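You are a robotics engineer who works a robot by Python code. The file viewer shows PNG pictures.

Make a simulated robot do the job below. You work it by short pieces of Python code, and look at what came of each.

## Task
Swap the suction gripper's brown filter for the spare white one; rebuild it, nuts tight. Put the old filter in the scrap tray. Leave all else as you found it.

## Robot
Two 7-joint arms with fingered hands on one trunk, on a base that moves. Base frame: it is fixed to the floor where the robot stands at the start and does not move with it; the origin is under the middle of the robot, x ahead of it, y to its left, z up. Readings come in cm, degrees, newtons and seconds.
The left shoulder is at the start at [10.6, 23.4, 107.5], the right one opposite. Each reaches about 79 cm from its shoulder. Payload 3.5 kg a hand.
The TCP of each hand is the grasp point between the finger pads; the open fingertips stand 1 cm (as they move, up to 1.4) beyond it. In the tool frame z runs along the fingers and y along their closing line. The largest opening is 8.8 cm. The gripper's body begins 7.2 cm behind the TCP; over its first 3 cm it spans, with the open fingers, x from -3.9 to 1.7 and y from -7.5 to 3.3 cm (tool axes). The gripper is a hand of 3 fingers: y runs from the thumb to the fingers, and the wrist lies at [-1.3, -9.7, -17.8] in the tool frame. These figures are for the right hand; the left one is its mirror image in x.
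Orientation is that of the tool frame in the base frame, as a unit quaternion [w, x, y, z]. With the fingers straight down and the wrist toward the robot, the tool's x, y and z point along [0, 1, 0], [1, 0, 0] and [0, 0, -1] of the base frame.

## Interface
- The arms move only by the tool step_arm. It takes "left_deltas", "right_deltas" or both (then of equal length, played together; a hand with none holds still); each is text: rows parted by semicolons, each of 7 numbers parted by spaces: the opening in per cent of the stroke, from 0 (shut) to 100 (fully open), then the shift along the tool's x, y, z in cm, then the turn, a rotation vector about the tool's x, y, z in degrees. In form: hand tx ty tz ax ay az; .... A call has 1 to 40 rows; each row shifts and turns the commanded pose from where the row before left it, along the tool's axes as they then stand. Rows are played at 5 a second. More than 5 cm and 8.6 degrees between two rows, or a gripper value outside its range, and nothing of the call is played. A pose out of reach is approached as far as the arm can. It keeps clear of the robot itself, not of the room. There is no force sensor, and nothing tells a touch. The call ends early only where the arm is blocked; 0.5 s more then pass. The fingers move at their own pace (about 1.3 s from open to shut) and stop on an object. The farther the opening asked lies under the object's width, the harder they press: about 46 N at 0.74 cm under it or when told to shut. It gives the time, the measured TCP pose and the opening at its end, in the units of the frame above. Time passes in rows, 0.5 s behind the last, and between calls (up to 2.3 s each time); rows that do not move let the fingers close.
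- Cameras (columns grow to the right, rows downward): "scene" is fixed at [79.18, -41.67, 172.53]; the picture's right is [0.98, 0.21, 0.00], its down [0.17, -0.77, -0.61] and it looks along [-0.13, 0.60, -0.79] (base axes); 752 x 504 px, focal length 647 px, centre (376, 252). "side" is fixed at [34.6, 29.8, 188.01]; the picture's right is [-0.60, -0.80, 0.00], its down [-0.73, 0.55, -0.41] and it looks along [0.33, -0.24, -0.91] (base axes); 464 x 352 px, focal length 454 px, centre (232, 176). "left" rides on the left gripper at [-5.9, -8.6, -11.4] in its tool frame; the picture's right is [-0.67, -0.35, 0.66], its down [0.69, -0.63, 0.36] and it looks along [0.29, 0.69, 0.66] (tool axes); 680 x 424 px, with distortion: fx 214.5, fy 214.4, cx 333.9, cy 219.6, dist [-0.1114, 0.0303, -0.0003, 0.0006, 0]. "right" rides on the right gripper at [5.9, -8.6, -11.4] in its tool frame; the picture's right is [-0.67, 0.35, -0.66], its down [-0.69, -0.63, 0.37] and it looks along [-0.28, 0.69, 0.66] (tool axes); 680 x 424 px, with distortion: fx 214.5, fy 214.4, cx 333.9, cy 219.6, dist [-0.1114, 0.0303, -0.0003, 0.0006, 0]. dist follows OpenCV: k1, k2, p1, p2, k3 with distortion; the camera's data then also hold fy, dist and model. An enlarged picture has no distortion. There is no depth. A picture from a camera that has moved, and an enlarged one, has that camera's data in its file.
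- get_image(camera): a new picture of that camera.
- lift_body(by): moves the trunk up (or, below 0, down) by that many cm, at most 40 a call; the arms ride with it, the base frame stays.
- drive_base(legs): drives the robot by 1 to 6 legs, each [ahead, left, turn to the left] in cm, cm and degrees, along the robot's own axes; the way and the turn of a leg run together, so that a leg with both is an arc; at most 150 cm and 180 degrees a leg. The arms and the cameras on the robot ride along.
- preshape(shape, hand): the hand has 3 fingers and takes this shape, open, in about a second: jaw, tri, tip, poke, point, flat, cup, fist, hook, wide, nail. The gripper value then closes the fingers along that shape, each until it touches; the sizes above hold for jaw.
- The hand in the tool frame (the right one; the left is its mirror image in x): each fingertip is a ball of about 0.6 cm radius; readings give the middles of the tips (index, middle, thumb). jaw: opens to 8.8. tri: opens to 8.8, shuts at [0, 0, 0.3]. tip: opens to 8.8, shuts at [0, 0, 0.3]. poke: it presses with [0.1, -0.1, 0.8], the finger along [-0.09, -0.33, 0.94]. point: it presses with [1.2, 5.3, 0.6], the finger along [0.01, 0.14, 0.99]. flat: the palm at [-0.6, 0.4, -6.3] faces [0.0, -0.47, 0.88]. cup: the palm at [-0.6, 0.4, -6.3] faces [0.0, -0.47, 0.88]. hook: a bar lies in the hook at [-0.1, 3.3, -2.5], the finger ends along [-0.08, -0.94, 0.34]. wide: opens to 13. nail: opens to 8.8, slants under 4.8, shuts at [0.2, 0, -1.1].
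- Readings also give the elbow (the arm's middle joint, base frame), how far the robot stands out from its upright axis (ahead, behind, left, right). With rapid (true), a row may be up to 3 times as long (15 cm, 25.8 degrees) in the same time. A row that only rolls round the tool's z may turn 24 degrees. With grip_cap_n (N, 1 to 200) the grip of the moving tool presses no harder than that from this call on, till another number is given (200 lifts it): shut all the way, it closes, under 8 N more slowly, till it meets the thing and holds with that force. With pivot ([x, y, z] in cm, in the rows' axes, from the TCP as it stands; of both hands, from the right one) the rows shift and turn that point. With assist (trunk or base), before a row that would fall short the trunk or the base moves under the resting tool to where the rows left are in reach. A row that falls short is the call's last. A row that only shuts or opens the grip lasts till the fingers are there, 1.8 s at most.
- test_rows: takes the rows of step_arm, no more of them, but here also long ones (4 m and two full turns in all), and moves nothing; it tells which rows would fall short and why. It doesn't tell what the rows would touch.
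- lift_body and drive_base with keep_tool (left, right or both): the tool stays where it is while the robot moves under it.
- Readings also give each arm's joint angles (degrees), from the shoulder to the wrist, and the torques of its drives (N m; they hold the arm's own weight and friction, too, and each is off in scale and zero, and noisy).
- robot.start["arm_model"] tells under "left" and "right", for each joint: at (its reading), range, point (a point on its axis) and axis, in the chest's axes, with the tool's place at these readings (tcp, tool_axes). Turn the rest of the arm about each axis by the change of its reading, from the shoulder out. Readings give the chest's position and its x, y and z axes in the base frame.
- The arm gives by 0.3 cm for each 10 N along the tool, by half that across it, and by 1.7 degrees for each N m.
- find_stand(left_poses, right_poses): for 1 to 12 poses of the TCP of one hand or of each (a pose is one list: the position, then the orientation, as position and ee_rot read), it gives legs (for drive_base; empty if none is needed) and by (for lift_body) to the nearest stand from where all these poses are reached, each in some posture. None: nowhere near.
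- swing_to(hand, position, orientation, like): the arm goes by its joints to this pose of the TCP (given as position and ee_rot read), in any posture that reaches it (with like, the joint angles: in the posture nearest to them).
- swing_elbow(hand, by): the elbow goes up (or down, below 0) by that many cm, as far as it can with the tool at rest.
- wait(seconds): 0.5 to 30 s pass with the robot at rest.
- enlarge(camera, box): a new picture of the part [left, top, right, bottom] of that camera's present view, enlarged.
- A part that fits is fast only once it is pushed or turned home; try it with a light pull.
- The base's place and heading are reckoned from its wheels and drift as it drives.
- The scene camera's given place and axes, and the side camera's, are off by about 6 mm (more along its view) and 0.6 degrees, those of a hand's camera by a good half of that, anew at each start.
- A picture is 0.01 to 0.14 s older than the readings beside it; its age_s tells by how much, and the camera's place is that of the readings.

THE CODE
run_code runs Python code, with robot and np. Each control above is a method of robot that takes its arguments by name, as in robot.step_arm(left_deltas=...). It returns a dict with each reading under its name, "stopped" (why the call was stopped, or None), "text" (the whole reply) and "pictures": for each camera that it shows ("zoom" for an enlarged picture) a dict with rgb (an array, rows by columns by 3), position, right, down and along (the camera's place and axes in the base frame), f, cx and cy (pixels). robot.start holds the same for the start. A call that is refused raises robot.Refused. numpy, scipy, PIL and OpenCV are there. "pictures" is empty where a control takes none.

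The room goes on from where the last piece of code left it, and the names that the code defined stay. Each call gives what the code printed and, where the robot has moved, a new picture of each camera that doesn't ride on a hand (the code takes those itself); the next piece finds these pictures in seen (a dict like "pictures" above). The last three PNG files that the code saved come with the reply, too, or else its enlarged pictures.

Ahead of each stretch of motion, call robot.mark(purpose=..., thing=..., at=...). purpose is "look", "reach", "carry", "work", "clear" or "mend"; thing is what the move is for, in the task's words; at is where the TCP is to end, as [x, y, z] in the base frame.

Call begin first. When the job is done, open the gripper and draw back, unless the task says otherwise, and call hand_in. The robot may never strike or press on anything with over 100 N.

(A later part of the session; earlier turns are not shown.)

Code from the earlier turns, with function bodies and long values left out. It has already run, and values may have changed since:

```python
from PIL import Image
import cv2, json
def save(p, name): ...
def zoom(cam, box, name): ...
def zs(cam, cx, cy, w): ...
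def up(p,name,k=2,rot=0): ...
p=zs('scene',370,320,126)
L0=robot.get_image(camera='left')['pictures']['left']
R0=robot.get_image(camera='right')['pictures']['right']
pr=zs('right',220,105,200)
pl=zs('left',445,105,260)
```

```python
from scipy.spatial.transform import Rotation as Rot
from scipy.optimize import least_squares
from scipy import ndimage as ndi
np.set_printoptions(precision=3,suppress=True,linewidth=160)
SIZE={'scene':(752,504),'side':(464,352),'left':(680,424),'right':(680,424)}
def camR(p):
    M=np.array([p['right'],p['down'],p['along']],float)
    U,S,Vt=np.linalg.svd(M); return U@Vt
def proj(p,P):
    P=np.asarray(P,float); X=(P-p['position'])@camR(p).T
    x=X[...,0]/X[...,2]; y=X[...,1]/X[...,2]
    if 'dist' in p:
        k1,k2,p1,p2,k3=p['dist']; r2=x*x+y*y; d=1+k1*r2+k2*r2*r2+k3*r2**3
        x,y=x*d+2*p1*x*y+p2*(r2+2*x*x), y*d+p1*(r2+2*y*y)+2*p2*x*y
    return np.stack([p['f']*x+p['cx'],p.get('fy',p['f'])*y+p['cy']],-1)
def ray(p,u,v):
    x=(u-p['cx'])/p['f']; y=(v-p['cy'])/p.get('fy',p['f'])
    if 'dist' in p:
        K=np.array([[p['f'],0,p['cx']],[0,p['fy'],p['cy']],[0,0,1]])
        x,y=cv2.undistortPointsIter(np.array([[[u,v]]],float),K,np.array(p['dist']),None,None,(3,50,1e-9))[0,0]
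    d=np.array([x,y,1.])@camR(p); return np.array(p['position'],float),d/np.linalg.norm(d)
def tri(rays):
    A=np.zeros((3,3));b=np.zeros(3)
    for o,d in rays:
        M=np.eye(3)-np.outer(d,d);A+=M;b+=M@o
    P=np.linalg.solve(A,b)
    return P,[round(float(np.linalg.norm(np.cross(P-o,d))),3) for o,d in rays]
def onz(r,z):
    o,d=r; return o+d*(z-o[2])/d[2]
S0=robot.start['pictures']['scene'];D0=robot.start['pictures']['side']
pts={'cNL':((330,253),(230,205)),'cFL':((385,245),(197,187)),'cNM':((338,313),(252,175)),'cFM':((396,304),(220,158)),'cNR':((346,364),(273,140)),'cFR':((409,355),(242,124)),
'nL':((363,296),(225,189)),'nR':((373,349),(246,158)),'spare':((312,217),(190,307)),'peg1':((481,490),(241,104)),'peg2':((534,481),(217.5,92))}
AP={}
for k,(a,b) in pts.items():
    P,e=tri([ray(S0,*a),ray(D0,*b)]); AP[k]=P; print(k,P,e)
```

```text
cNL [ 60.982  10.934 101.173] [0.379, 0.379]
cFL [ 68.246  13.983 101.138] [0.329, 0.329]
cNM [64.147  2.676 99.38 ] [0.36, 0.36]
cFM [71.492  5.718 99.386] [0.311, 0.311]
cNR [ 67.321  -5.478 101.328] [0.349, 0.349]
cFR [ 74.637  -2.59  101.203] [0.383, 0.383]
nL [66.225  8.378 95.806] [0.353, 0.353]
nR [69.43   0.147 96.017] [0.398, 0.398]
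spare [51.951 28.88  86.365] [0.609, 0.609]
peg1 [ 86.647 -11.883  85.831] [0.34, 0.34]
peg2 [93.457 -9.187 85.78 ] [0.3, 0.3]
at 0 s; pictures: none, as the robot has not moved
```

```python
def cur(cam):
    return robot.get_image(camera=cam)['pictures'][cam]
def zat(cam,P,k=6,base=None):
    b=base if base is not None else cur(cam)
    u,v=proj(b,P); W,H=SIZE[cam]
    return zs(cam,u,v,W/k)
def blob(p,P,fn,rad=60,minA=20,show=None):
    u,v=proj(p,P); im=np.asarray(p['rgb']).astype(float)
    m=fn(im); lab,n=ndi.label(m); best=None
    for i in range(1,n+1):
        ys,xs=np.nonzero(lab==i)
        if len(xs)<minA or len(xs)>6000: continue
        d=np.hypot(xs.mean()-u,ys.mean()-v)
        if d<rad and (best is None or d<best[0]): best=(d,xs.mean(),ys.mean(),len(xs))
    return best
def cuphole(im):
    g=(im[...,1]>im[...,2]*1.5+30)&(im[...,1]>125)
    return ndi.binary_fill_holes(g)&~g
BASE0={'scene':S0,'side':D0,'left':L0,'right':R0}
OBS=[] # (cam, name, pic-without-rgb, u, v)
def meta(p): return {k:v for k,v in p.items() if k!='rgb'}
tiles=[]
for k in ['cNL','cFL','cNM','cFM','cNR','cFR']:
    row=[]
    for cam in BASE0:
        P=AP[k]-[0,0,0.5]
        p=zat(cam,P,6,BASE0[cam]); b=blob(p,P,cuphole,rad=80)
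        print(k,cam,b)
        im=np.asarray(p['rgb']).astype(np.uint8).copy()
        if b:
            OBS.append((cam,k,meta(p),b[1],b[2]))
            cv2.drawMarker(im,(int(round(b[1])),int(round(b[2]))),(255,0,0),cv2.MARKER_CROSS,10,1)
            c=(b[1],b[2])
        else: c=proj(p,P)
        row.append(cv2.getRectSubPix(im,(200,200),(float(c[0]),float(c[1]))))
    tiles.append(np.vstack(row))
Image.fromarray(np.hstack(tiles)).save('a.png')
```

```text
cNL scene (np.float64(30.33632272632609), np.float64(392.9867374005305), np.float64(226.76657824933687), 377)
cNL side (np.float64(11.301233132584759), np.float64(241.77570093457945), np.float64(181.6448598130841), 214)
cNL left (np.float64(28.358294392657537), np.float64(350.81949458483757), np.float64(235.66064981949458), 277)
cNL right (np.float64(69.97670327028646), np.float64(271.5692771084337), np.float64(179.6987951807229), 332)
cFL scene (np.float64(25.428140318519812), np.float64(392.4320652173913), np.float64(232.3695652173913), 368)
cFL side (np.float64(10.324600428760283), np.float64(242.37864077669903), np.float64(175.46601941747574), 206)
cFL left (np.float64(17.860753571569408), np.float64(347.3757575757576), np.float64(227.65454545454546), 165)
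cFL right (np.float64(50.31590174329143), np.float64(292.73267326732673), np.float64(183.3960396039604), 202)
cNM scene (np.float64(34.21332577243779), np.float64(394.48532731376974), np.float64(223.29796839729119), 443)
cNM side (np.float64(8.916652748562607), np.float64(241.03645833333334), np.float64(177.296875), 192)
cNM left (np.float64(26.63310267205378), np.float64(356.6126126126126), np.float64(219.03603603603602), 222)
cNM right (np.float64(42.252062748142954), np.float64(313.12371134020617), np.float64(210.70618556701032), 194)
cFM scene (np.float64(26.24607390720624), np.float64(390.8018648018648), np.float64(230.06060606060606), 429)
cFM side (np.float64(10.919111236644689), np.float64(242.54189944134077), np.float64(173.75977653631284), 179)
cFM left (np.float64(19.516050540447186), np.float64(346.8787878787879), np.float64(220.57575757575756), 132)
cFM right (np.float64(32.56675818501095), np.float64(321.34375), np.float64(211.671875), 128)
cNR scene (np.float64(30.548311696040823), np.float64(394.81501831501834), np.float64(227.7069597069597), 546)
cNR side (np.float64(10.794033948925035), np.float64(242.59217877094972), np.float64(174.64804469273744), 179)
cNR left (np.float64(36.01530535489452), np.float64(379.6294642857143), np.float64(167.41964285714286), 224)
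cNR right (np.float64(28.807909088549934), np.float64(320.4342105263158), np.float64(219.86184210526315), 152)
cFR scene (np.float64(30.27574101354), np.float64(393.15384615384613), np.float64(226.7016885553471), 533)
cFR side (np.float64(10.113452913758431), np.float64(241.00602409638554), np.float64(171.42168674698794), 166)
cFR left (np.float64(21.35582742207991), np.float64(353.2695652173913), np.float64(203.37391304347827), 115)
cFR right (np.float64(24.31121409266169), np.float64(324.6041666666667), np.float64(214.97916666666666), 96)
at 0 s; pictures: a.png
```

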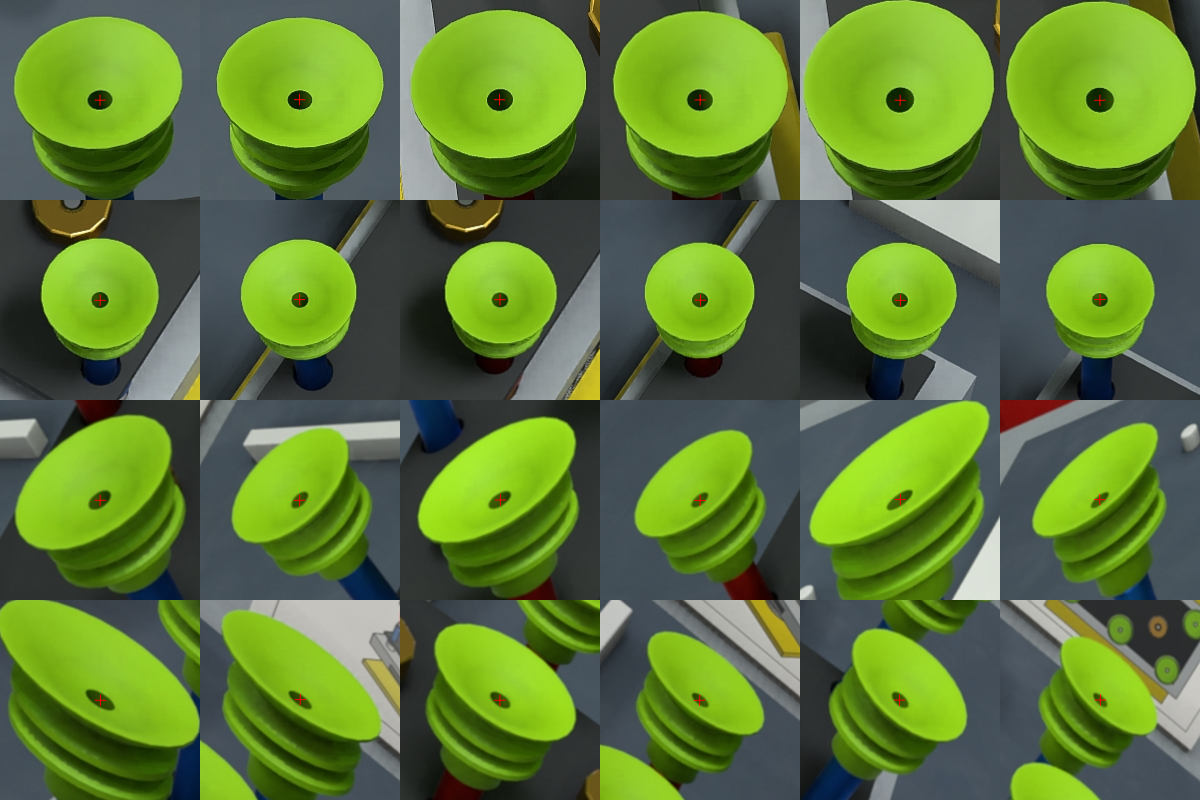

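```python
for k in ['cNL','cFL','cNM','cFM','cNR','cFR']:
    P,e=tri([ray(o[2],o[3]+.5,o[4]+.5) for o in OBS if o[1]==k]); print(k,P,e)
    P,e=tri([ray(o[2],o[3]+.5,o[4]+.5) for o in OBS if o[1]==k and o[0] in('left','right')]); print('   hands',P,e)
# approx of pegs and holes from the side picture
def sidepx(u,v): # from b.png zoom (275,100,150), k=2.4
    w=150;h=w*352/464
    return 275-w/2+u/2.4*w/464,100-h/2+v/2.4*w/464
for i,(u,v) in enumerate([(304,447),(402,310),(496,180),(131,357),(230,222),(326,94)]):
    AP['peg%d'%i]=onz(ray(D0,*sidepx(u,v)),85.9); print('peg',i,AP['peg%d'%i])
for i,(u,v) in enumerate([(760,639),(840,514),(916,393),(585,549),(666,426),(745,308)]):
    AP['hole%d'%i]=onz(ray(D0,*sidepx(u,v)),87); print('hole',i,AP['hole%d'%i])
def tiles_at(names,cams,fn='a.png',k=6,sz=200,mag=1,P=None):
    out={};cols=[]
    for n in names:
        col=[]
        for cam in cams:
            X=(P or AP)[n]; b=BASE0[cam]; u,v=proj(b,X); W,H=SIZE[cam]
            if not(3<u<W-3 and 3<v<H-3): col.append(np.zeros((sz*mag,sz*mag,3),np.uint8)); continue
            p=zat(cam,X,k,b); c=np.round(proj(p,X)).astype(int)
            im=cv2.getRectSubPix(np.asarray(p['rgb']).astype(np.uint8),(sz,sz),(float(c[0])-.5,float(c[1])-.5))
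            im=cv2.resize(im,None,fx=mag,fy=mag,interpolation=cv2.INTER_CUBIC)
            out[(n,cam)]=(p,c-sz//2)
            col.append(im)
        cols.append(np.vstack(col))
    Image.fromarray(np.hstack(cols)).save(fn); return out
T1=tiles_at(['peg%d'%i for i in range(6)],list(BASE0),'a.png')
T2=tiles_at(['hole%d'%i for i in range(6)],list(BASE0),'b.png')
T3=tiles_at(['nL','nR','spare'],list(BASE0),'c.png')
```

```text
cNL [ 60.471  11.286 100.588] [0.853, 0.524, 0.564, 0.736]
   hands [ 59.264  11.172 101.179] [0.046, 0.046]
cFL [ 67.906  14.198 100.569] [0.741, 0.529, 0.493, 0.77]
   hands [ 66.47   14.024 101.181] [0.063, 0.063]
cNM [63.722  2.964 98.887] [0.828, 0.504, 0.628, 0.661]
   hands [62.457  3.019 99.487] [0.038, 0.038]
cFM [71.144  5.859 98.878] [0.726, 0.506, 0.558, 0.71]
   hands [69.662  5.879 99.491] [0.067, 0.067]
cNR [ 66.966  -5.349 100.764] [0.778, 0.477, 0.65, 0.582]
   hands [ 65.638  -5.103 101.302] [0.034, 0.034]
cFR [ 74.373  -2.462 100.77 ] [0.678, 0.467, 0.586, 0.639]
   hands [ 72.838  -2.242 101.308] [0.066, 0.066]
peg 0 [ 86.461 -12.1    85.9  ]
peg 1 [ 88.994 -18.525  85.9  ]
peg 2 [ 91.471 -24.892  85.9  ]
peg 3 [93.269 -9.425 85.9  ]
peg 4 [ 95.88  -15.856  85.9  ]
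peg 5 [ 98.404 -22.258  85.9  ]
hole 0 [ 70.3   -19.465  87.   ]
hole 1 [ 72.444 -24.971  87.   ]
hole 2 [ 74.623 -30.448  87.   ]
hole 3 [ 76.698 -16.933  87.   ]
hole 4 [ 78.898 -22.439  87.   ]
hole 5 [ 81.055 -27.944  87.   ]
at 0 s; pictures: a.png, b.png, c.png
```

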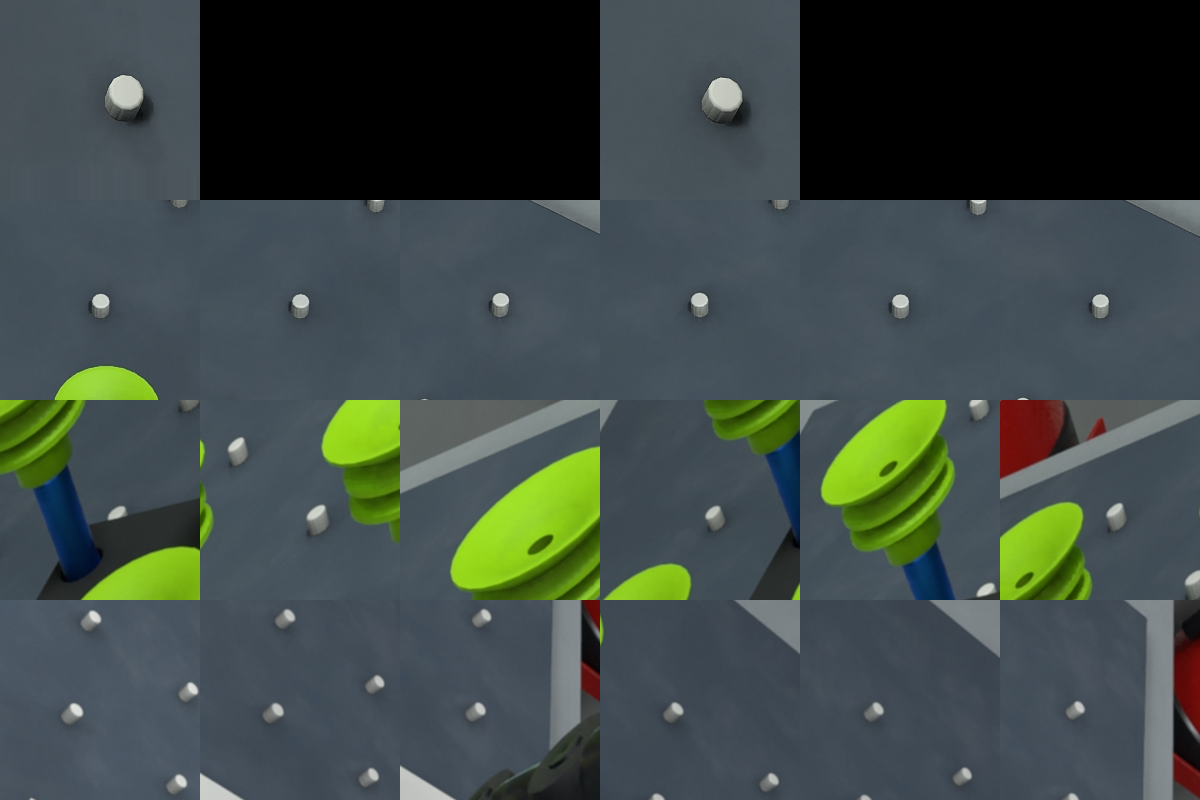

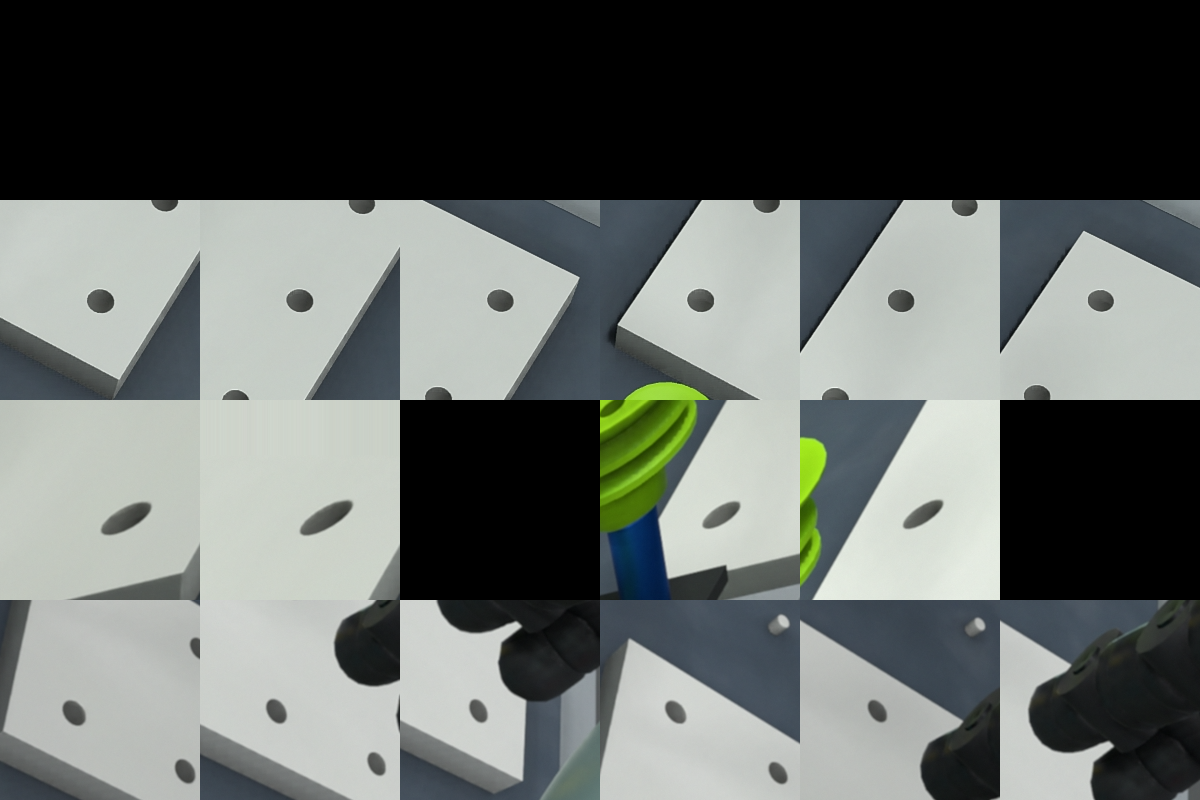

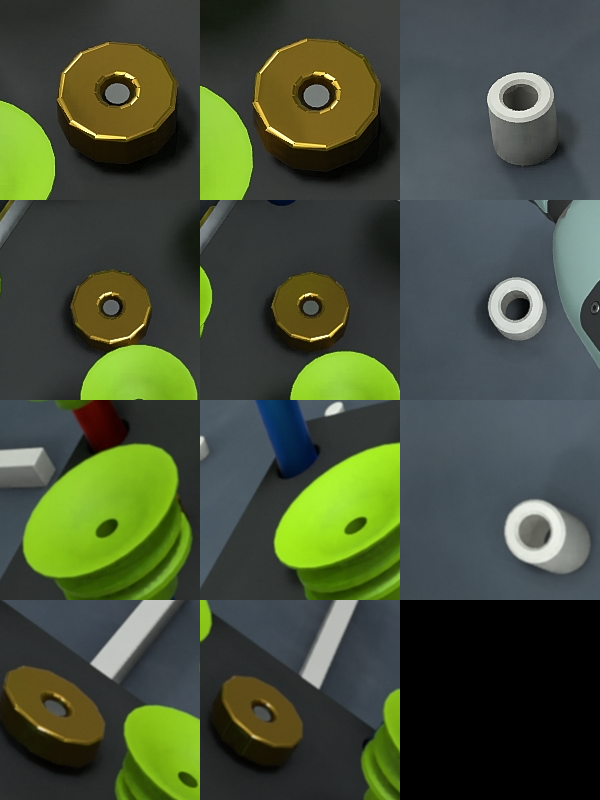

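```python
def gray(p): return np.asarray(p['rgb']).astype(float).mean(2)
def det_blob(p,P,kind,rad=50):
    u,v=proj(p,P); im=np.asarray(p['rgb']).astype(float); H,W=im.shape[:2]
    dist=np.dot(P-p['position'],p['along']); s=p['f']/dist  # px per cm
    if kind=='cup':
        m=cuphole(im); A=(0.03*s*s,0.5*s*s)
    elif kind=='hole':
        g=im.mean(2); w=g>150; m=ndi.binary_fill_holes(w)&~w; A=(0.15*s*s,2.2*s*s)
    elif kind in('peg','spare'):
        r=im[...,0]; b=im[...,2]
        x0,y0=int(np.clip(u,0,W-1)),int(np.clip(v,0,H-1))
        bg=np.median(im[max(0,y0-60):y0+60,max(0,x0-60):x0+60].reshape(-1,3),0)
        m=((r-b)>(bg[0]-bg[2])*0.45)&(r>bg[0]*0.9)&(im[...,1]<b*1.3+10); m=ndi.binary_opening(ndi.binary_fill_holes(ndi.binary_closing(m,iterations=2)),iterations=2)
        A=(0.35*s*s,1.6*s*s) if kind=='peg' else (1.5*s*s,9*s*s)
    lab,n=ndi.label(m); best=None
    for i,sl in enumerate(ndi.find_objects(lab),1):
        ys,xs=np.nonzero(lab[sl]==i); ys=ys+sl[0].start; xs=xs+sl[1].start
        if not A[0]<len(xs)<A[1]: continue
        if xs.min()==0 or ys.min()==0 or xs.max()==W-1 or ys.max()==H-1: continue
        d=np.hypot(xs.mean()-u,ys.mean()-v)
        if d<rad and (best is None or d<best[0]): best=(d,xs.mean()+.5,ys.mean()+.5,len(xs)/s/s,lab==i)
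    return best
def outline(p,b,sz=120):
    im=np.asarray(p['rgb']).astype(np.uint8).copy()
    m=b[4]; e=ndi.binary_dilation(m)&~m; im[e]=(255,0,0)
    return cv2.getRectSubPix(im,(sz,sz),(float(b[1]),float(b[2])))
def sheet(ts,fn,n=10):
    if not ts: return
    while len(ts)%n: ts=ts+[np.zeros_like(ts[0])]
    Image.fromarray(np.vstack([np.hstack(ts[i:i+n]) for i in range(0,len(ts),n)])).save(fn)
cand=[];ts=[]
for T in (T1,T2,T3):
    for (n,cam),(p,c) in T.items():
        kind='peg' if n.startswith('peg') else 'hole' if n.startswith('hole') else 'spare' if n=='spare' else None
        if kind is None: continue
        b=det_blob(p,AP[n],kind,rad=55)
        if b:
            t=outline(p,b); cv2.putText(t,'%d %s %s'%(len(cand),n,cam[:2]),(2,12),0,0.4,(255,255,0)); ts.append(t); cand.append((cam,n,meta(p),b[1],b[2]))
sheet(ts,'a.png')
# fingertips in the fixed cameras
def pose(r,h):
    q=r[h+'_ee_rot']; return np.array(r[h+'_position'],float),Rot.from_quat([q[1],q[2],q[3],q[0]]).as_matrix()
st=robot.start
FT={}
for h in('left','right'):
    t,R=pose(st,h)
    for i,f in enumerate(st[h+'_fingertips']): FT[h[0]+'imt'[i]]=t+R@np.array(f)
cols=[]
for n,X in FT.items():
    col=[]
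    for cam in ('scene','side','left' if n[0]=='l' else 'right'):
        p=zat(cam,X,6 if cam in('scene','side') else 4,BASE0[cam]); c=proj(p,X); im=np.asarray(p['rgb']).astype(np.uint8).copy()
        rr=0.6*p['f']/np.dot(X-p['position'],p['along'])
        cv2.circle(im,(int(c[0]*16),int(c[1]*16)),int(rr*16),(255,0,0),1,cv2.LINE_AA,4)
        col.append(cv2.getRectSubPix(im,(200,200),(float(c[0]),float(c[1]))))
    cols.append(np.vstack(col))
Image.fromarray(np.hstack(cols)).save('b.png')
```

```text
at 0 s; pictures: a.png, b.png
```

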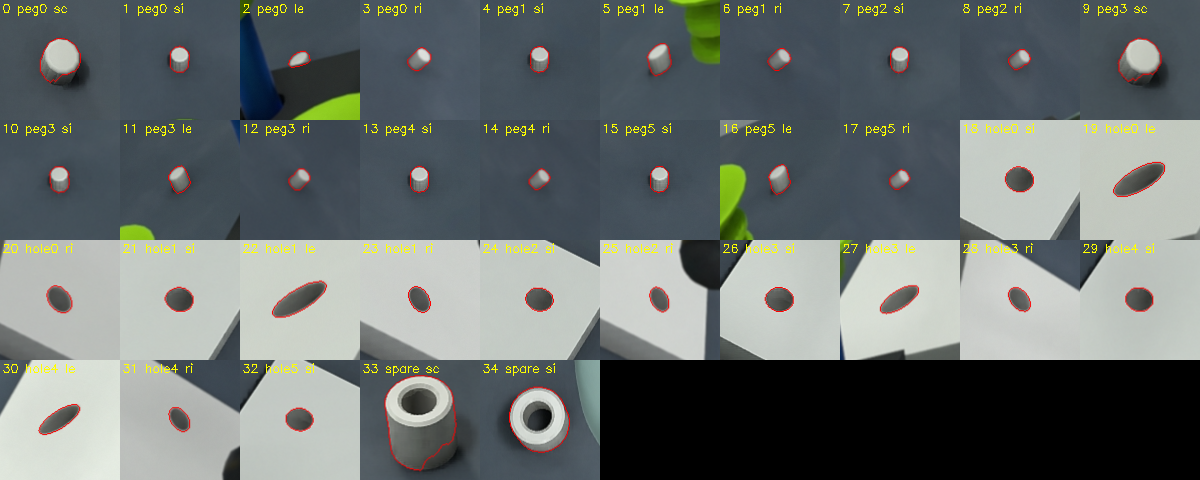

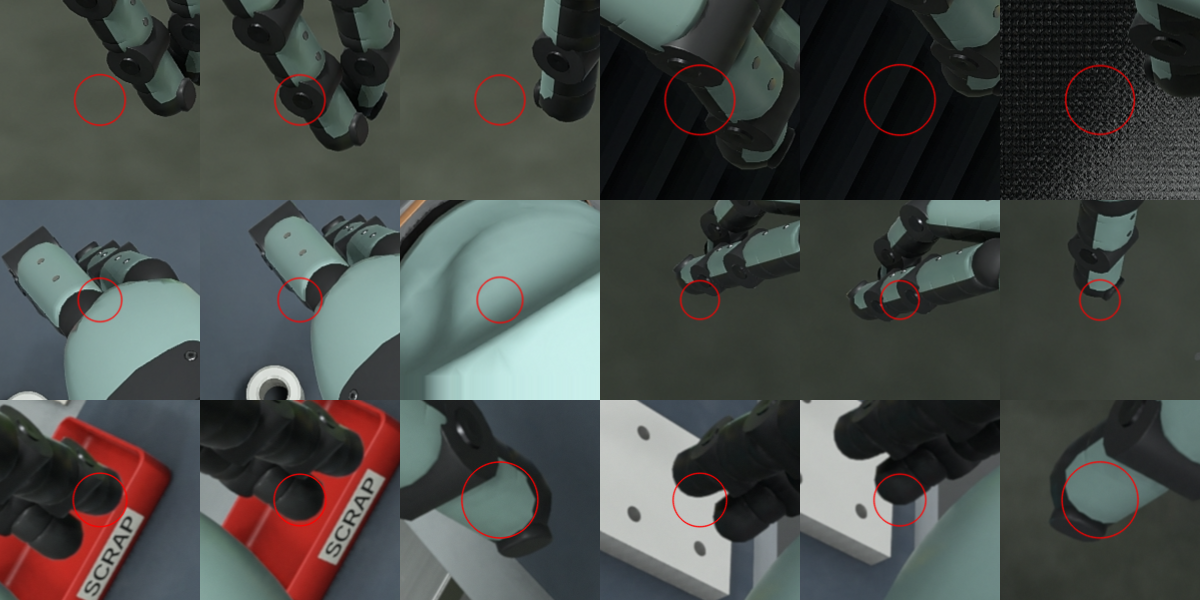

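```python
O0=[dict(cam=o[0],n=o[1],p=o[2],u=o[3]+.5,v=o[4]+.5,s=1.0,ep=0) for o in OBS]
for i,c in enumerate(cand):
    if i in (2,33): continue
    O0.append(dict(cam=c[0],n=c[1],p=c[2],u=c[3],v=c[4],s=1.5 if c[1].startswith('peg') else 1.0,ep=0))
def addT(T,n,cam,x,y,s=1.5,name=None):
    p,c=T[(n,cam)]; O0.append(dict(cam=cam,n=name or n,p=meta(p),u=c[0]+x,v=c[1]+y,s=s,ep=0))
addT(T3,'nL','scene',117.5,94.5);addT(T3,'nR','scene',117,95.5);addT(T3,'nL','side',111,107.5);addT(T3,'nR','side',111,107)
addT(T3,'nL','right',56,107,3);addT(T3,'nR','right',62,113,3)
addT(T3,'spare','scene',120,96.5,name='spT');addT(T3,'spare','side',115,105,name='spT');addT(T3,'spare','left',134,130,name='spT')
O0=[o for o in O0 if o['n']!='spare']; AP['spT']=AP['spare']
ftoff={('li','scene'):(68,-8),('lm','scene'):(68,-5),('lt','scene'):(63,-3),('rm','scene'):(68,-38),('rt','scene'):(72,-38),('ri','side'):(-5,-28),('rm','side'):(-3,-28),('rt','side'):(0,-25),
('li','left'):(-3,-5),('lm','left'):(-2,-4),('lt','left'):(0,0),('ri','right'):(-2,-30),('rm','right'):(0,-20),('rt','right'):(0,-20)}
for (n,cam),d in ftoff.items():
    X=FT[n]; p=zat(cam,X,6 if cam in('scene','side') else 4,BASE0[cam]); c=proj(p,X)
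    O0.append(dict(cam=cam,n=None,X=X,p=meta(p),u=c[0]+d[0],v=c[1]+d[1],s=7,ep=0))
CAMS=['scene','side','left','right']
def corr(p,d):
    q=dict(p); R=camR(p); q['position']=np.array(p['position'])+d[:3]@R
    Rn=Rot.from_rotvec(np.radians(d[3:6])).as_matrix().T@R
    q['right'],q['down'],q['along']=Rn; return q
def BA0(O):
    names=sorted({o['n'] for o in O if o['n']}); names=[n for n in names if sum(o['n']==n for o in O)>1]
    O=[o for o in O if o['n'] in names or o['n'] is None]
    x0=np.concatenate([np.zeros(24)]+[AP[n] for n in names])
    def res(x):
        r=[]
        for o in O:
            d=x[6*CAMS.index(o['cam']):][:6]; X=o['X'] if o['n'] is None else x[24+3*names.index(o['n']):][:3]
            r+=list((proj(corr(o['p'],d),X)-[o['u'],o['v']])/o['s'])
        for i,c in enumerate(CAMS):
            k=1 if i<2 else .55; r+=list(x[6*i:6*i+6]/(np.array([.6,.6,.9,.5,.5,.5])*k))
        return np.array(r)
    s=least_squares(res,x0,loss='soft_l1',f_scale=2)
    return s,names,O,res(s.x)
s,names,O,r=BA0(O0)
CAL={c:s.x[6*i:6*i+6] for i,c in enumerate(CAMS)}; print(CAL)
W={n:s.x[24+3*i:27+3*i] for i,n in enumerate(names)}
cov=np.linalg.inv(s.jac.T@s.jac); sd=np.sqrt(np.diag(cov))
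for i,n in enumerate(names): print(n,W[n],sd[24+3*i:27+3*i])
print([(o['cam'],o['n'],r[2*i:2*i+2].round(1)) for i,o in enumerate(O) if np.abs(r[2*i:2*i+2]).max()>1.2], np.sqrt(np.mean(r**2)))
```

```text
{'scene': array([-0.274,  0.486, -0.514,  0.098, -0.656, -0.162]), 'side': array([-0.166,  0.437,  0.093, -0.278,  0.131, -0.148]), 'left': array([ 0.074,  0.102,  0.351, -0.196, -0.097,  0.115]), 'right': array([-0.006,  0.568,  0.5  ,  0.266, -0.008,  0.338])}
cFL [ 67.269  14.153 100.383] [0.099 0.078 0.119]
cFM [70.551  5.844 98.61 ] [0.107 0.075 0.126]
cFR [ 73.833  -2.467 100.405] [0.113 0.077 0.129]
cNL [ 59.898  11.235 100.369] [0.083 0.067 0.106]
cNM [63.181  2.925 98.595] [0.09  0.066 0.112]
cNR [ 66.464  -5.385 100.39 ] [0.096 0.068 0.116]
hole0 [ 69.896 -19.501  85.504] [0.151 0.111 0.185]
hole1 [ 72.077 -25.019  85.529] [0.164 0.128 0.198]
hole2 [ 74.253 -30.545  85.548] [0.193 0.154 0.235]
hole3 [ 76.341 -16.932  85.531] [0.166 0.112 0.193]
hole4 [ 78.523 -22.456  85.555] [0.18  0.127 0.205]
nL [65.229  8.533 94.85 ] [0.105 0.082 0.142]
nR [68.513  0.231 94.901] [0.11  0.08  0.145]
peg0 [ 86.052 -11.949  84.15 ] [0.183 0.116 0.22 ]
peg1 [ 88.652 -18.433  84.074] [0.226 0.143 0.241]
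peg2 [ 91.204 -24.893  84.08 ] [0.256 0.167 0.28 ]
peg3 [92.952 -9.215 84.136] [0.206 0.121 0.227]
peg4 [ 95.549 -15.688  84.11 ] [0.257 0.15  0.275]
peg5 [ 98.101 -22.147  84.11 ] [0.269 0.165 0.269]
spT [50.753 28.941 85.715] [0.113 0.114 0.208]
[('scene', None, array([1.8, 0.5]))] 0.37922650362186155
at 0 s; pictures: 123_zoom.png, 124_zoom.png, 125_zoom.png
```

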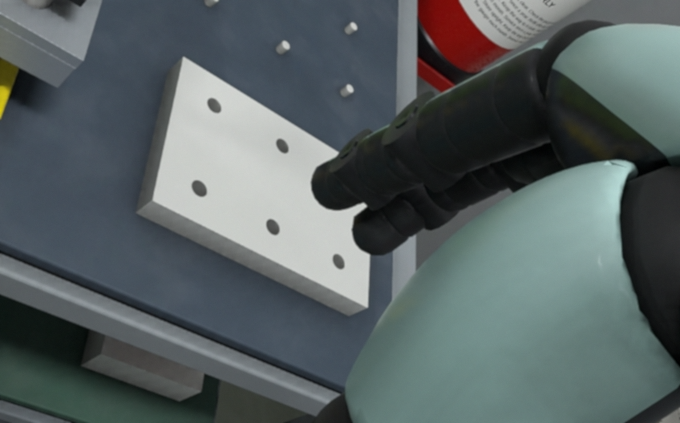

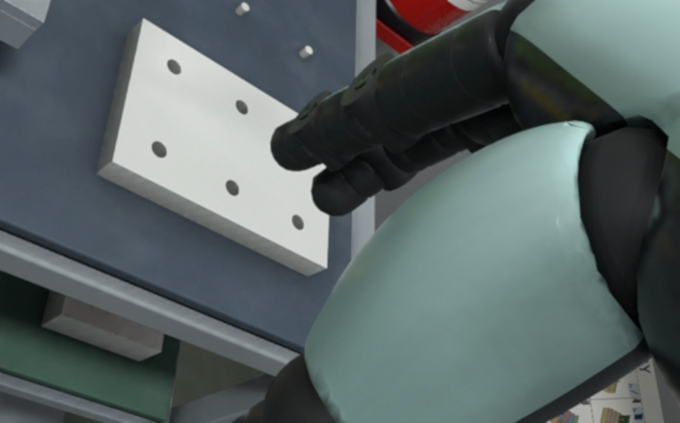

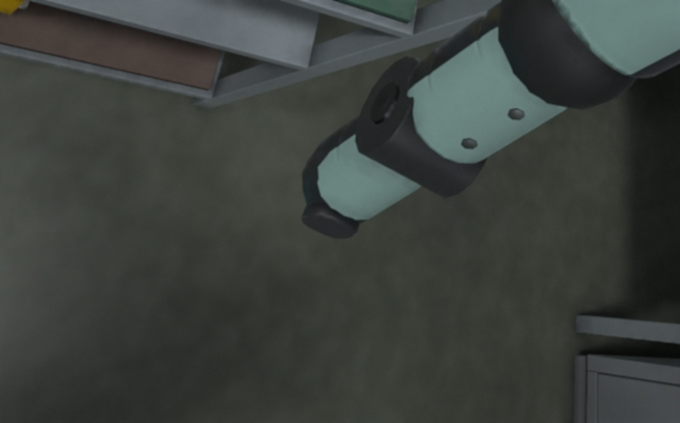

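```python
def C(p,cam): return corr(meta(p),CAL[cam])
def zpx(cam,cx,cy,w,k,u,v):
    # pixel in an earlier shown enlargement -> corrected ray
    p=zs(cam,cx,cy,w); return ray(C(p,cam),u/k,v/k)
cups=['cNL','cFL','cNM','cFM','cNR','cFR']
C0=np.mean([W[c] for c in cups],0); C0[2]=0
d=(W['cNL']+W['cFL']-W['cNR']-W['cFR']); YAW0=np.degrees(np.arctan2(-d[0],d[1])); print(C0,YAW0)
def Rz(a): return Rot.from_euler('z',a,degrees=True).as_matrix()
def toB(P): return (np.asarray(P)-C0)@Rz(YAW0)
def frB(Q): return np.asarray(Q,float)@Rz(YAW0).T+C0
for n in W: print(n,toB(W[n]))
sa=lambda u,v: zpx('side',235,185,140,2.4,u,v)
sc=lambda u,v: zpx('scene',375,385,140,1.6,u,v)
ra=lambda u,v: zpx('right',220,105,200,1.8,u,v)
la=lambda u,v: zpx('left',445,105,260,1.8,u,v)
sb=lambda u,v: zpx('scene',320,240,126,1.6,u,v)
def T(n,*rs):
    P,e=tri(rs); print(n,toB(P),e); return P
T('plate NR top',sa(907,148),sc(317,554),ra(975,716),la(843,158))
T('plate NR bot',sc(319,569),ra(968,726))
T('plate NL top',sa(515,755),sb(642,699),ra(240,266),la(556,667))
T('plate NL bot',ra(240,283),la(556,678))
T('plate FL top',sa(203,570),la(339,635))
T('block NR top',sa(961,167),sc(255,723),la(913,171))
T('block NL top',sb(565,725),ra(138,324),la(586,750))
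T('block FL top',sa(141,624),la(326,688))
T('block NL bot',ra(140,402),zpx('side',235,185,140,2.4,540,860))
T('yellow NR top',sa(969,323),la(961,331))
T('bar1 far',ra(733,158),la(174,610))
T('bar2 far',ra(964,344),la(265,452))
T('bar1 near',la(316,630),sa(38,385))
T('bar2 near',la(420,441),sa(268,75))
```

```text
[66.866  4.384  0.   ] 21.554759033028592
cFL [  3.964   8.938 100.383]
cFM [ 3.964  0.004 98.61 ]
cFR [  3.963  -8.931 100.405]
cNL [ -3.964   8.932 100.369]
cNM [-3.963 -0.003 98.595]
cNR [ -3.963  -8.939 100.39 ]
hole0 [ -5.956 -23.328  85.504]
hole1 [ -5.955 -29.262  85.529]
hole2 [ -5.962 -35.201  85.548]
hole3 [  0.981 -23.307  85.531]
hole4 [  0.981 -29.246  85.555]
nL [ 0.001  4.46  94.85 ]
nR [ 0.007 -4.468 94.901]
peg0 [ 11.844 -22.24   84.15 ]
peg1 [ 11.88  -29.226  84.074]
peg2 [ 11.88  -36.171  84.08 ]
peg3 [ 19.266 -22.232  84.136]
peg4 [ 19.303 -29.207  84.11 ]
peg5 [ 19.303 -36.152  84.11 ]
spT [-5.964 28.76  85.715]
plate NR top [ -5.102 -10.833  93.465] [0.034, 0.058, 0.106, 0.082]
plate NR bot [ -5.117 -10.865  92.977] [0.039, 0.039]
plate NL top [-5.194 10.82  93.495] [0.121, 0.057, 0.034, 0.201]
plate NL bot [-5.214 10.842 92.944] [0.057, 0.057]
plate FL top [ 5.076 10.779 93.44 ] [0.098, 0.098]
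block NR top [ -6.415 -12.363  90.961] [0.04, 0.019, 0.036]
block NL top [-6.463 12.447 90.848] [0.058, 0.114, 0.145]
block FL top [ 6.306 12.405 91.098] [0.123, 0.123]
block NL bot [-6.658 12.015 88.668] [0.204, 0.204]
yellow NR top [ -8.284 -10.965  84.494] [0.008, 0.008]
bar1 far [27.999  6.371 85.404] [0.095, 0.095]
bar2 far [27.647 -6.244 85.589] [0.117, 0.117]
bar1 near [15.213  6.125 84.755] [0.055, 0.055]
bar2 near [14.911 -6.452 85.339] [0.043, 0.043]
at 0 s; pictures: 157_zoom.png, 158_zoom.png, 159_zoom.png
```

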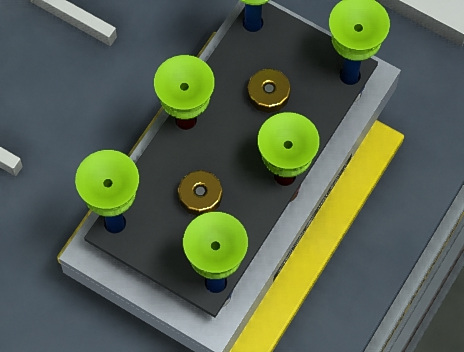

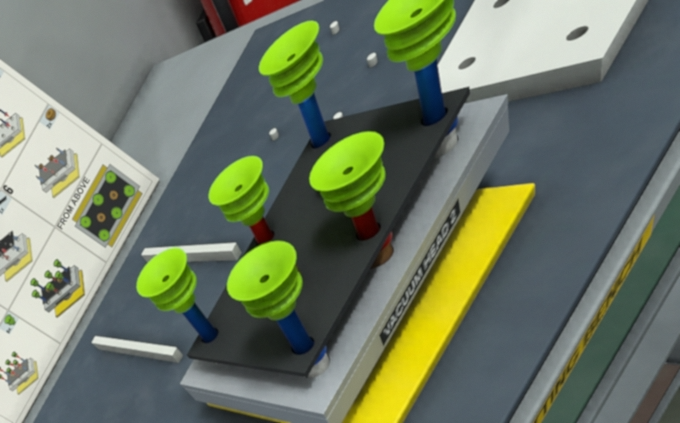

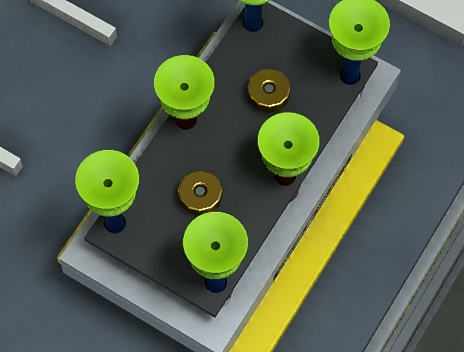

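```python
def upright(p,P,half=3.0,px=500):
    # p: corrected picture with rgb; virtual camera that looks at P, z up
    o=np.array(p['position']); a=P-o; d=np.linalg.norm(a); a/=d
    rgt=np.cross(a,[0,0,1.]); rgt/=np.linalg.norm(rgt); dn=np.cross(a,rgt)
    q=dict(position=o,right=rgt,down=dn,along=a,f=px/2/half*d,cx=px/2,cy=px/2)
    uu,vv=np.meshgrid(np.arange(px)+.5,np.arange(px)+.5)
    X=o+a+((uu-q['cx'])/q['f'])[...,None]*rgt+((vv-q['cy'])/q['f'])[...,None]*dn
    m=proj(p,X)-.5
    q['rgb']=cv2.remap(np.asarray(p['rgb']).astype(np.uint8),m[...,0].astype(np.float32),m[...,1].astype(np.float32),cv2.INTER_CUBIC)
    return q
def circ(q,c,r,col=(255,0,0),ax=None,n=72,dots=False):
    t=np.linspace(0,2*np.pi,n+1); X=np.array(c,float)+r*np.stack([np.cos(t),np.sin(t),0*t],1)
    poly(q,X,col,dots)
def poly(q,X,col=(255,0,0),dots=False):
    m=proj(q,np.array(X,float))-.5
    if dots:
        for a in m: cv2.circle(q['rgb'],(int(a[0]*16),int(a[1]*16)),12,col,-1,cv2.LINE_AA,4)
    else: cv2.polylines(q['rgb'],[np.round(m*16).astype(np.int32)],False,col,1,cv2.LINE_AA,4)
def view(cam,P,half=3,px=500,k=6,base=None):
    p=zat(cam,P,k,base); q=corr(p,CAL[cam]); return upright(q,np.array(P,float),half,px)
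c=W['cNR']; ims=[]
prof=[(2.0,0.6),(1.65,-0.6),(1.65,-1.35),(0.85,-2.3),(0.85,-2.7)]
for cam,n in [('left','cNR'),('right','cNL'),('scene','cNL')]:
    c=W[n]; q=view(cam,c-[0,0,1],2.6,450,4 if cam!='scene' else 6)
    raw=q['rgb'].copy()
    for r_,dz in prof: circ(q,c+[0,0,dz],r_,dots=True,n=40)
    ims.append(np.vstack([raw,q['rgb']]))
Image.fromarray(np.hstack(ims)).save('a.png')
```

```text
at 0 s; pictures: a.png
```

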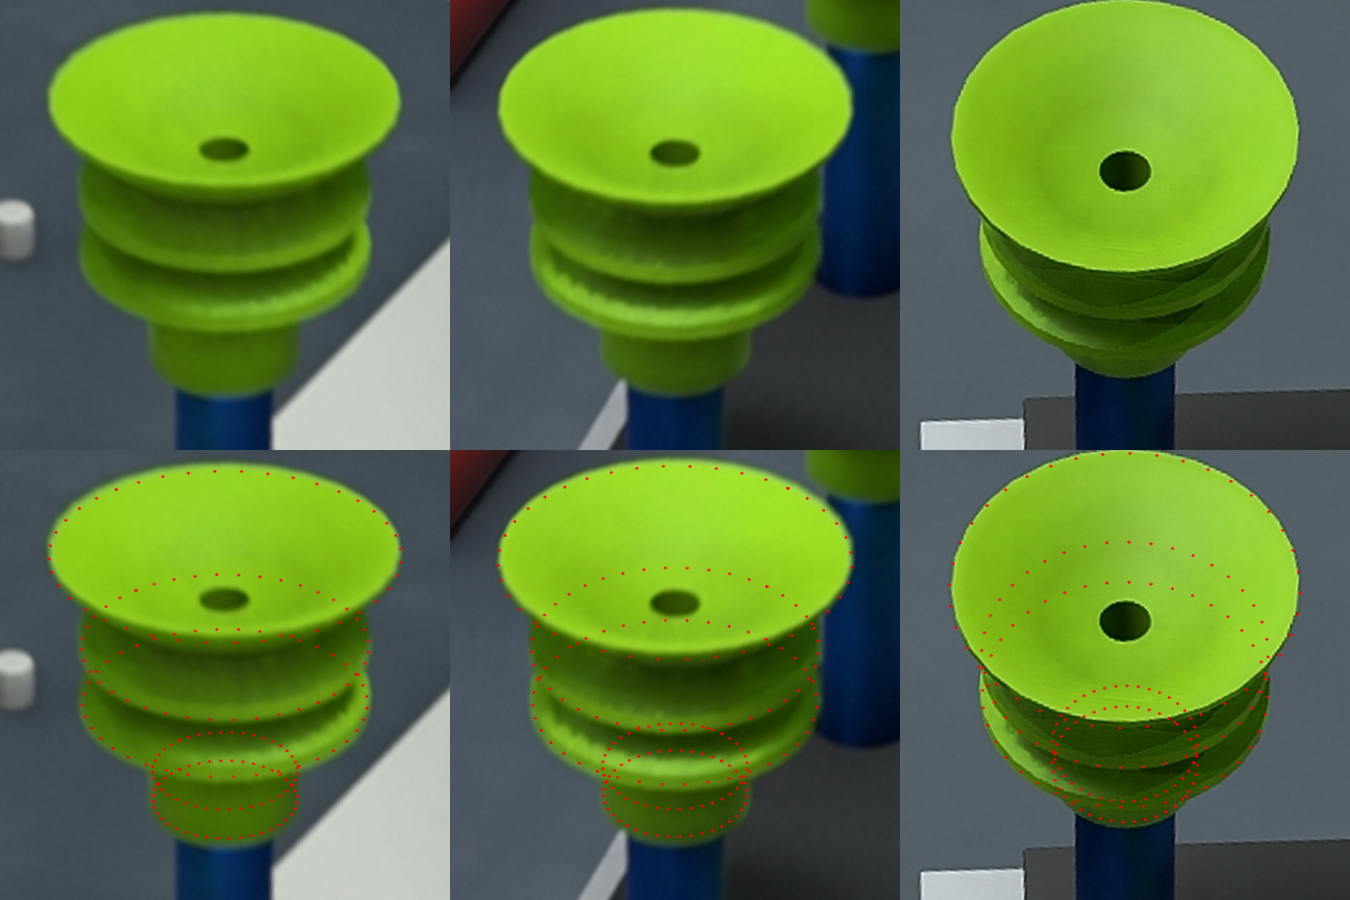

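```python
def show(items,fn='a.png',px=330,half=2.2):
    ims=[]
    for cam,c,circles,k in items:
        q=view(cam,c,half,px,k); raw=q['rgb'].copy()
        for cc,r_ in circles: circ(q,cc,r_,dots=True,n=32)
        ims.append(np.vstack([raw,q['rgb']]))
    Image.fromarray(np.hstack(ims)).save(fn)
def at(P,z): return np.array([P[0],P[1],z],float)
n=W['nL']; sp=W['spT']; pg=W['peg0']; f=W['cNM']
show([('right',at(n,94.4),[(at(n,94.85),1.42),(at(n,93.5),1.42)],5),('scene',at(n,94.4),[(at(n,94.85),1.42),(at(n,93.5),1.42)],6),
('scene',at(sp,84.8),[(at(sp,85.7),.95),(at(sp,83.7),.95),(at(sp,85.7),.5)],6),('scene',pg,[(at(pg,84.5),.36),(at(pg,83.75),.36)],6)])
g=W['cNL']
show([('right',at(f,92.5),[(at(f,90.95),.95),(at(f,92),.95),(at(f,93.47),.75)],6),('right',at(g,92.5),[(at(g,90.95),.95),(at(g,92),.95),(at(g,93.47),.75)],5),('scene',at(W['cNR'],93.5),[(at(W['cNR'],93.47),.75),(at(W['cNR'],93.47),.55)],6),('side',at(W['cNL'],93.5),[(at(W['cNL'],93.47),.75),(at(W['cNL'],93.47),.55)],6)],'b.png')
```

```text
at 0 s; pictures: a.png, b.png
```

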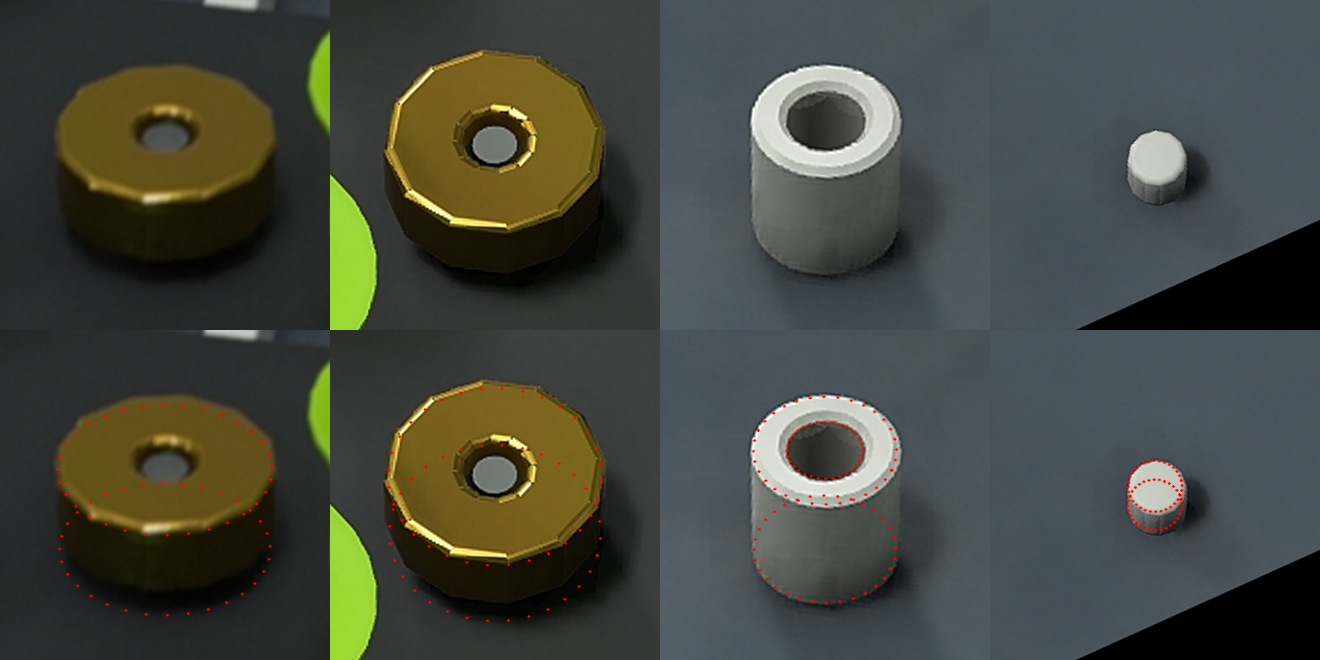

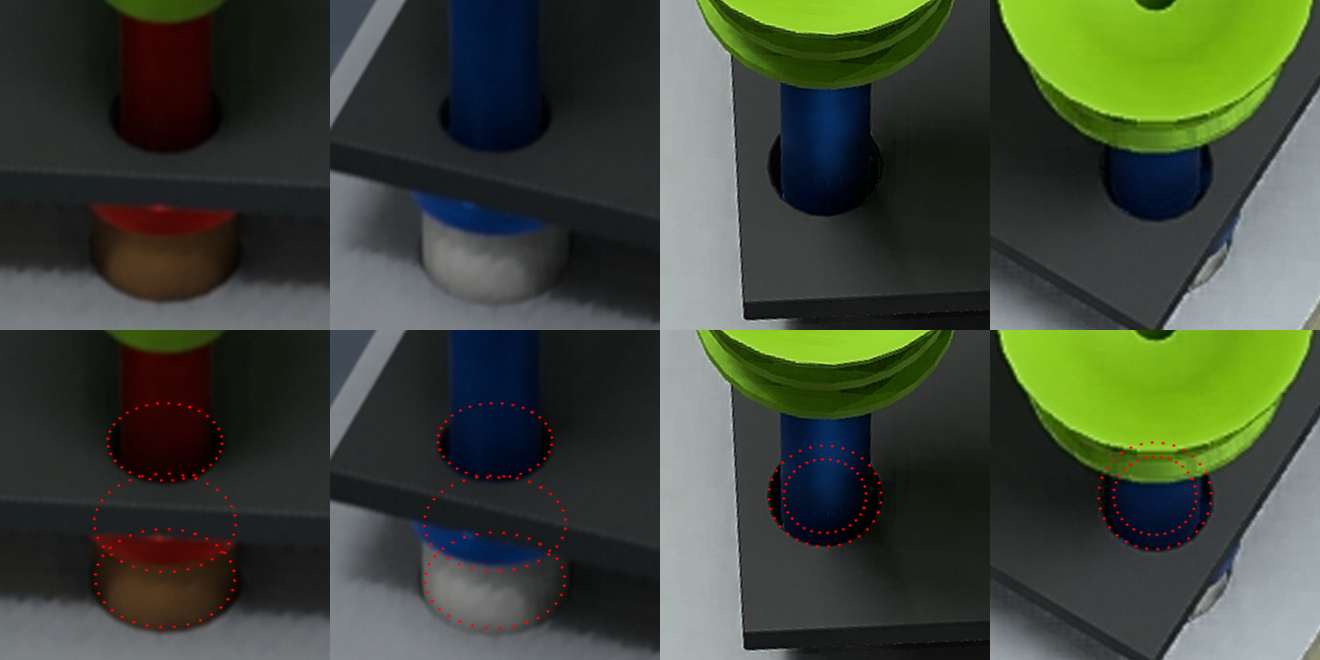

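```python
cs=C(S0,'scene'); cd=C(D0,'side')
for nm,r_ in [('bench front L',ray(cs,261,168)),('bench front R',ray(cs,282,500)),('side front',ray(cd,368,88)),('tray NL',ray(cs,441,165)),('tray FL',ray(cs,498,157)),('tray FR',ray(cs,520,217)),('tray NR',ray(cs,455,226)),('sheet a',ray(cs,650,453)),('sheet b',ray(cs,555,230))]:
    z=83.5 if 'tray' not in nm else 87.5
    print(nm,toB(onz(r_,z)))
T('tray NL',ray(cs,442,165),ray(cd,76,277));T('tray FR',ray(cs,519,217),ray(cd,77,200));T('tray NR',ray(cs,455,226),ray(cd,117,223));T('tray FL',ray(cs,498,157),ray(cd,36,253))
T('sheet top',ray(cs,685,109),ray(C(L0,'left'),381/1.6,232/1.6))
for z in (10,20,30): print('base front',z,onz(ray(cs,211,420),z),onz(ray(cs,195,385),z),onz(ray(cs,200,480),z))
print('origin in B',toB([0,0,0]))
up(zs('scene',130,390,300),'a.png',1.5)
up(zs('right',110,300,260),'b.png',1.5)
up(zs('left',560,330,260),'c.png',1.5)
```

```text
bench front L [-14.585  45.101  83.5  ]
bench front R [-14.762 -18.929  83.5  ]
side front [-14.857 -45.441  83.5  ]
tray NL [19.045 36.246 87.5  ]
tray FL [30.095 36.591 87.5  ]
tray FR [29.826 21.45  87.5  ]
tray NR [18.196 21.271 87.5  ]
sheet a [ 36.72 -20.62  83.5 ]
sheet b [36.785 20.718 83.5  ]
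tray NL [19.154 36.805 86.778] [0.278, 0.278]
tray FR [30.305 22.448 86.411] [0.182, 0.182]
tray NR [18.629 22.041 86.644] [0.186, 0.186]
tray FL [30.255 37.33  86.663] [0.18, 0.18]
sheet top [ 52.156  21.527 108.321] [0.079, 0.079]
base front 10 [19.644 16.733 10.   ] [11.539 25.369 10.   ] [22.854  1.185 10.   ]
base front 20 [23.297 13.097 20.   ] [15.691 21.202 20.   ] [26.309 -1.495 20.   ]
base front 30 [26.95  9.46 30.  ] [19.842 17.034 30.   ] [29.765 -4.176 30.   ]
origin in B [-63.8    20.488   0.   ]
at 0 s; pictures: a.png, b.png, c.png
```

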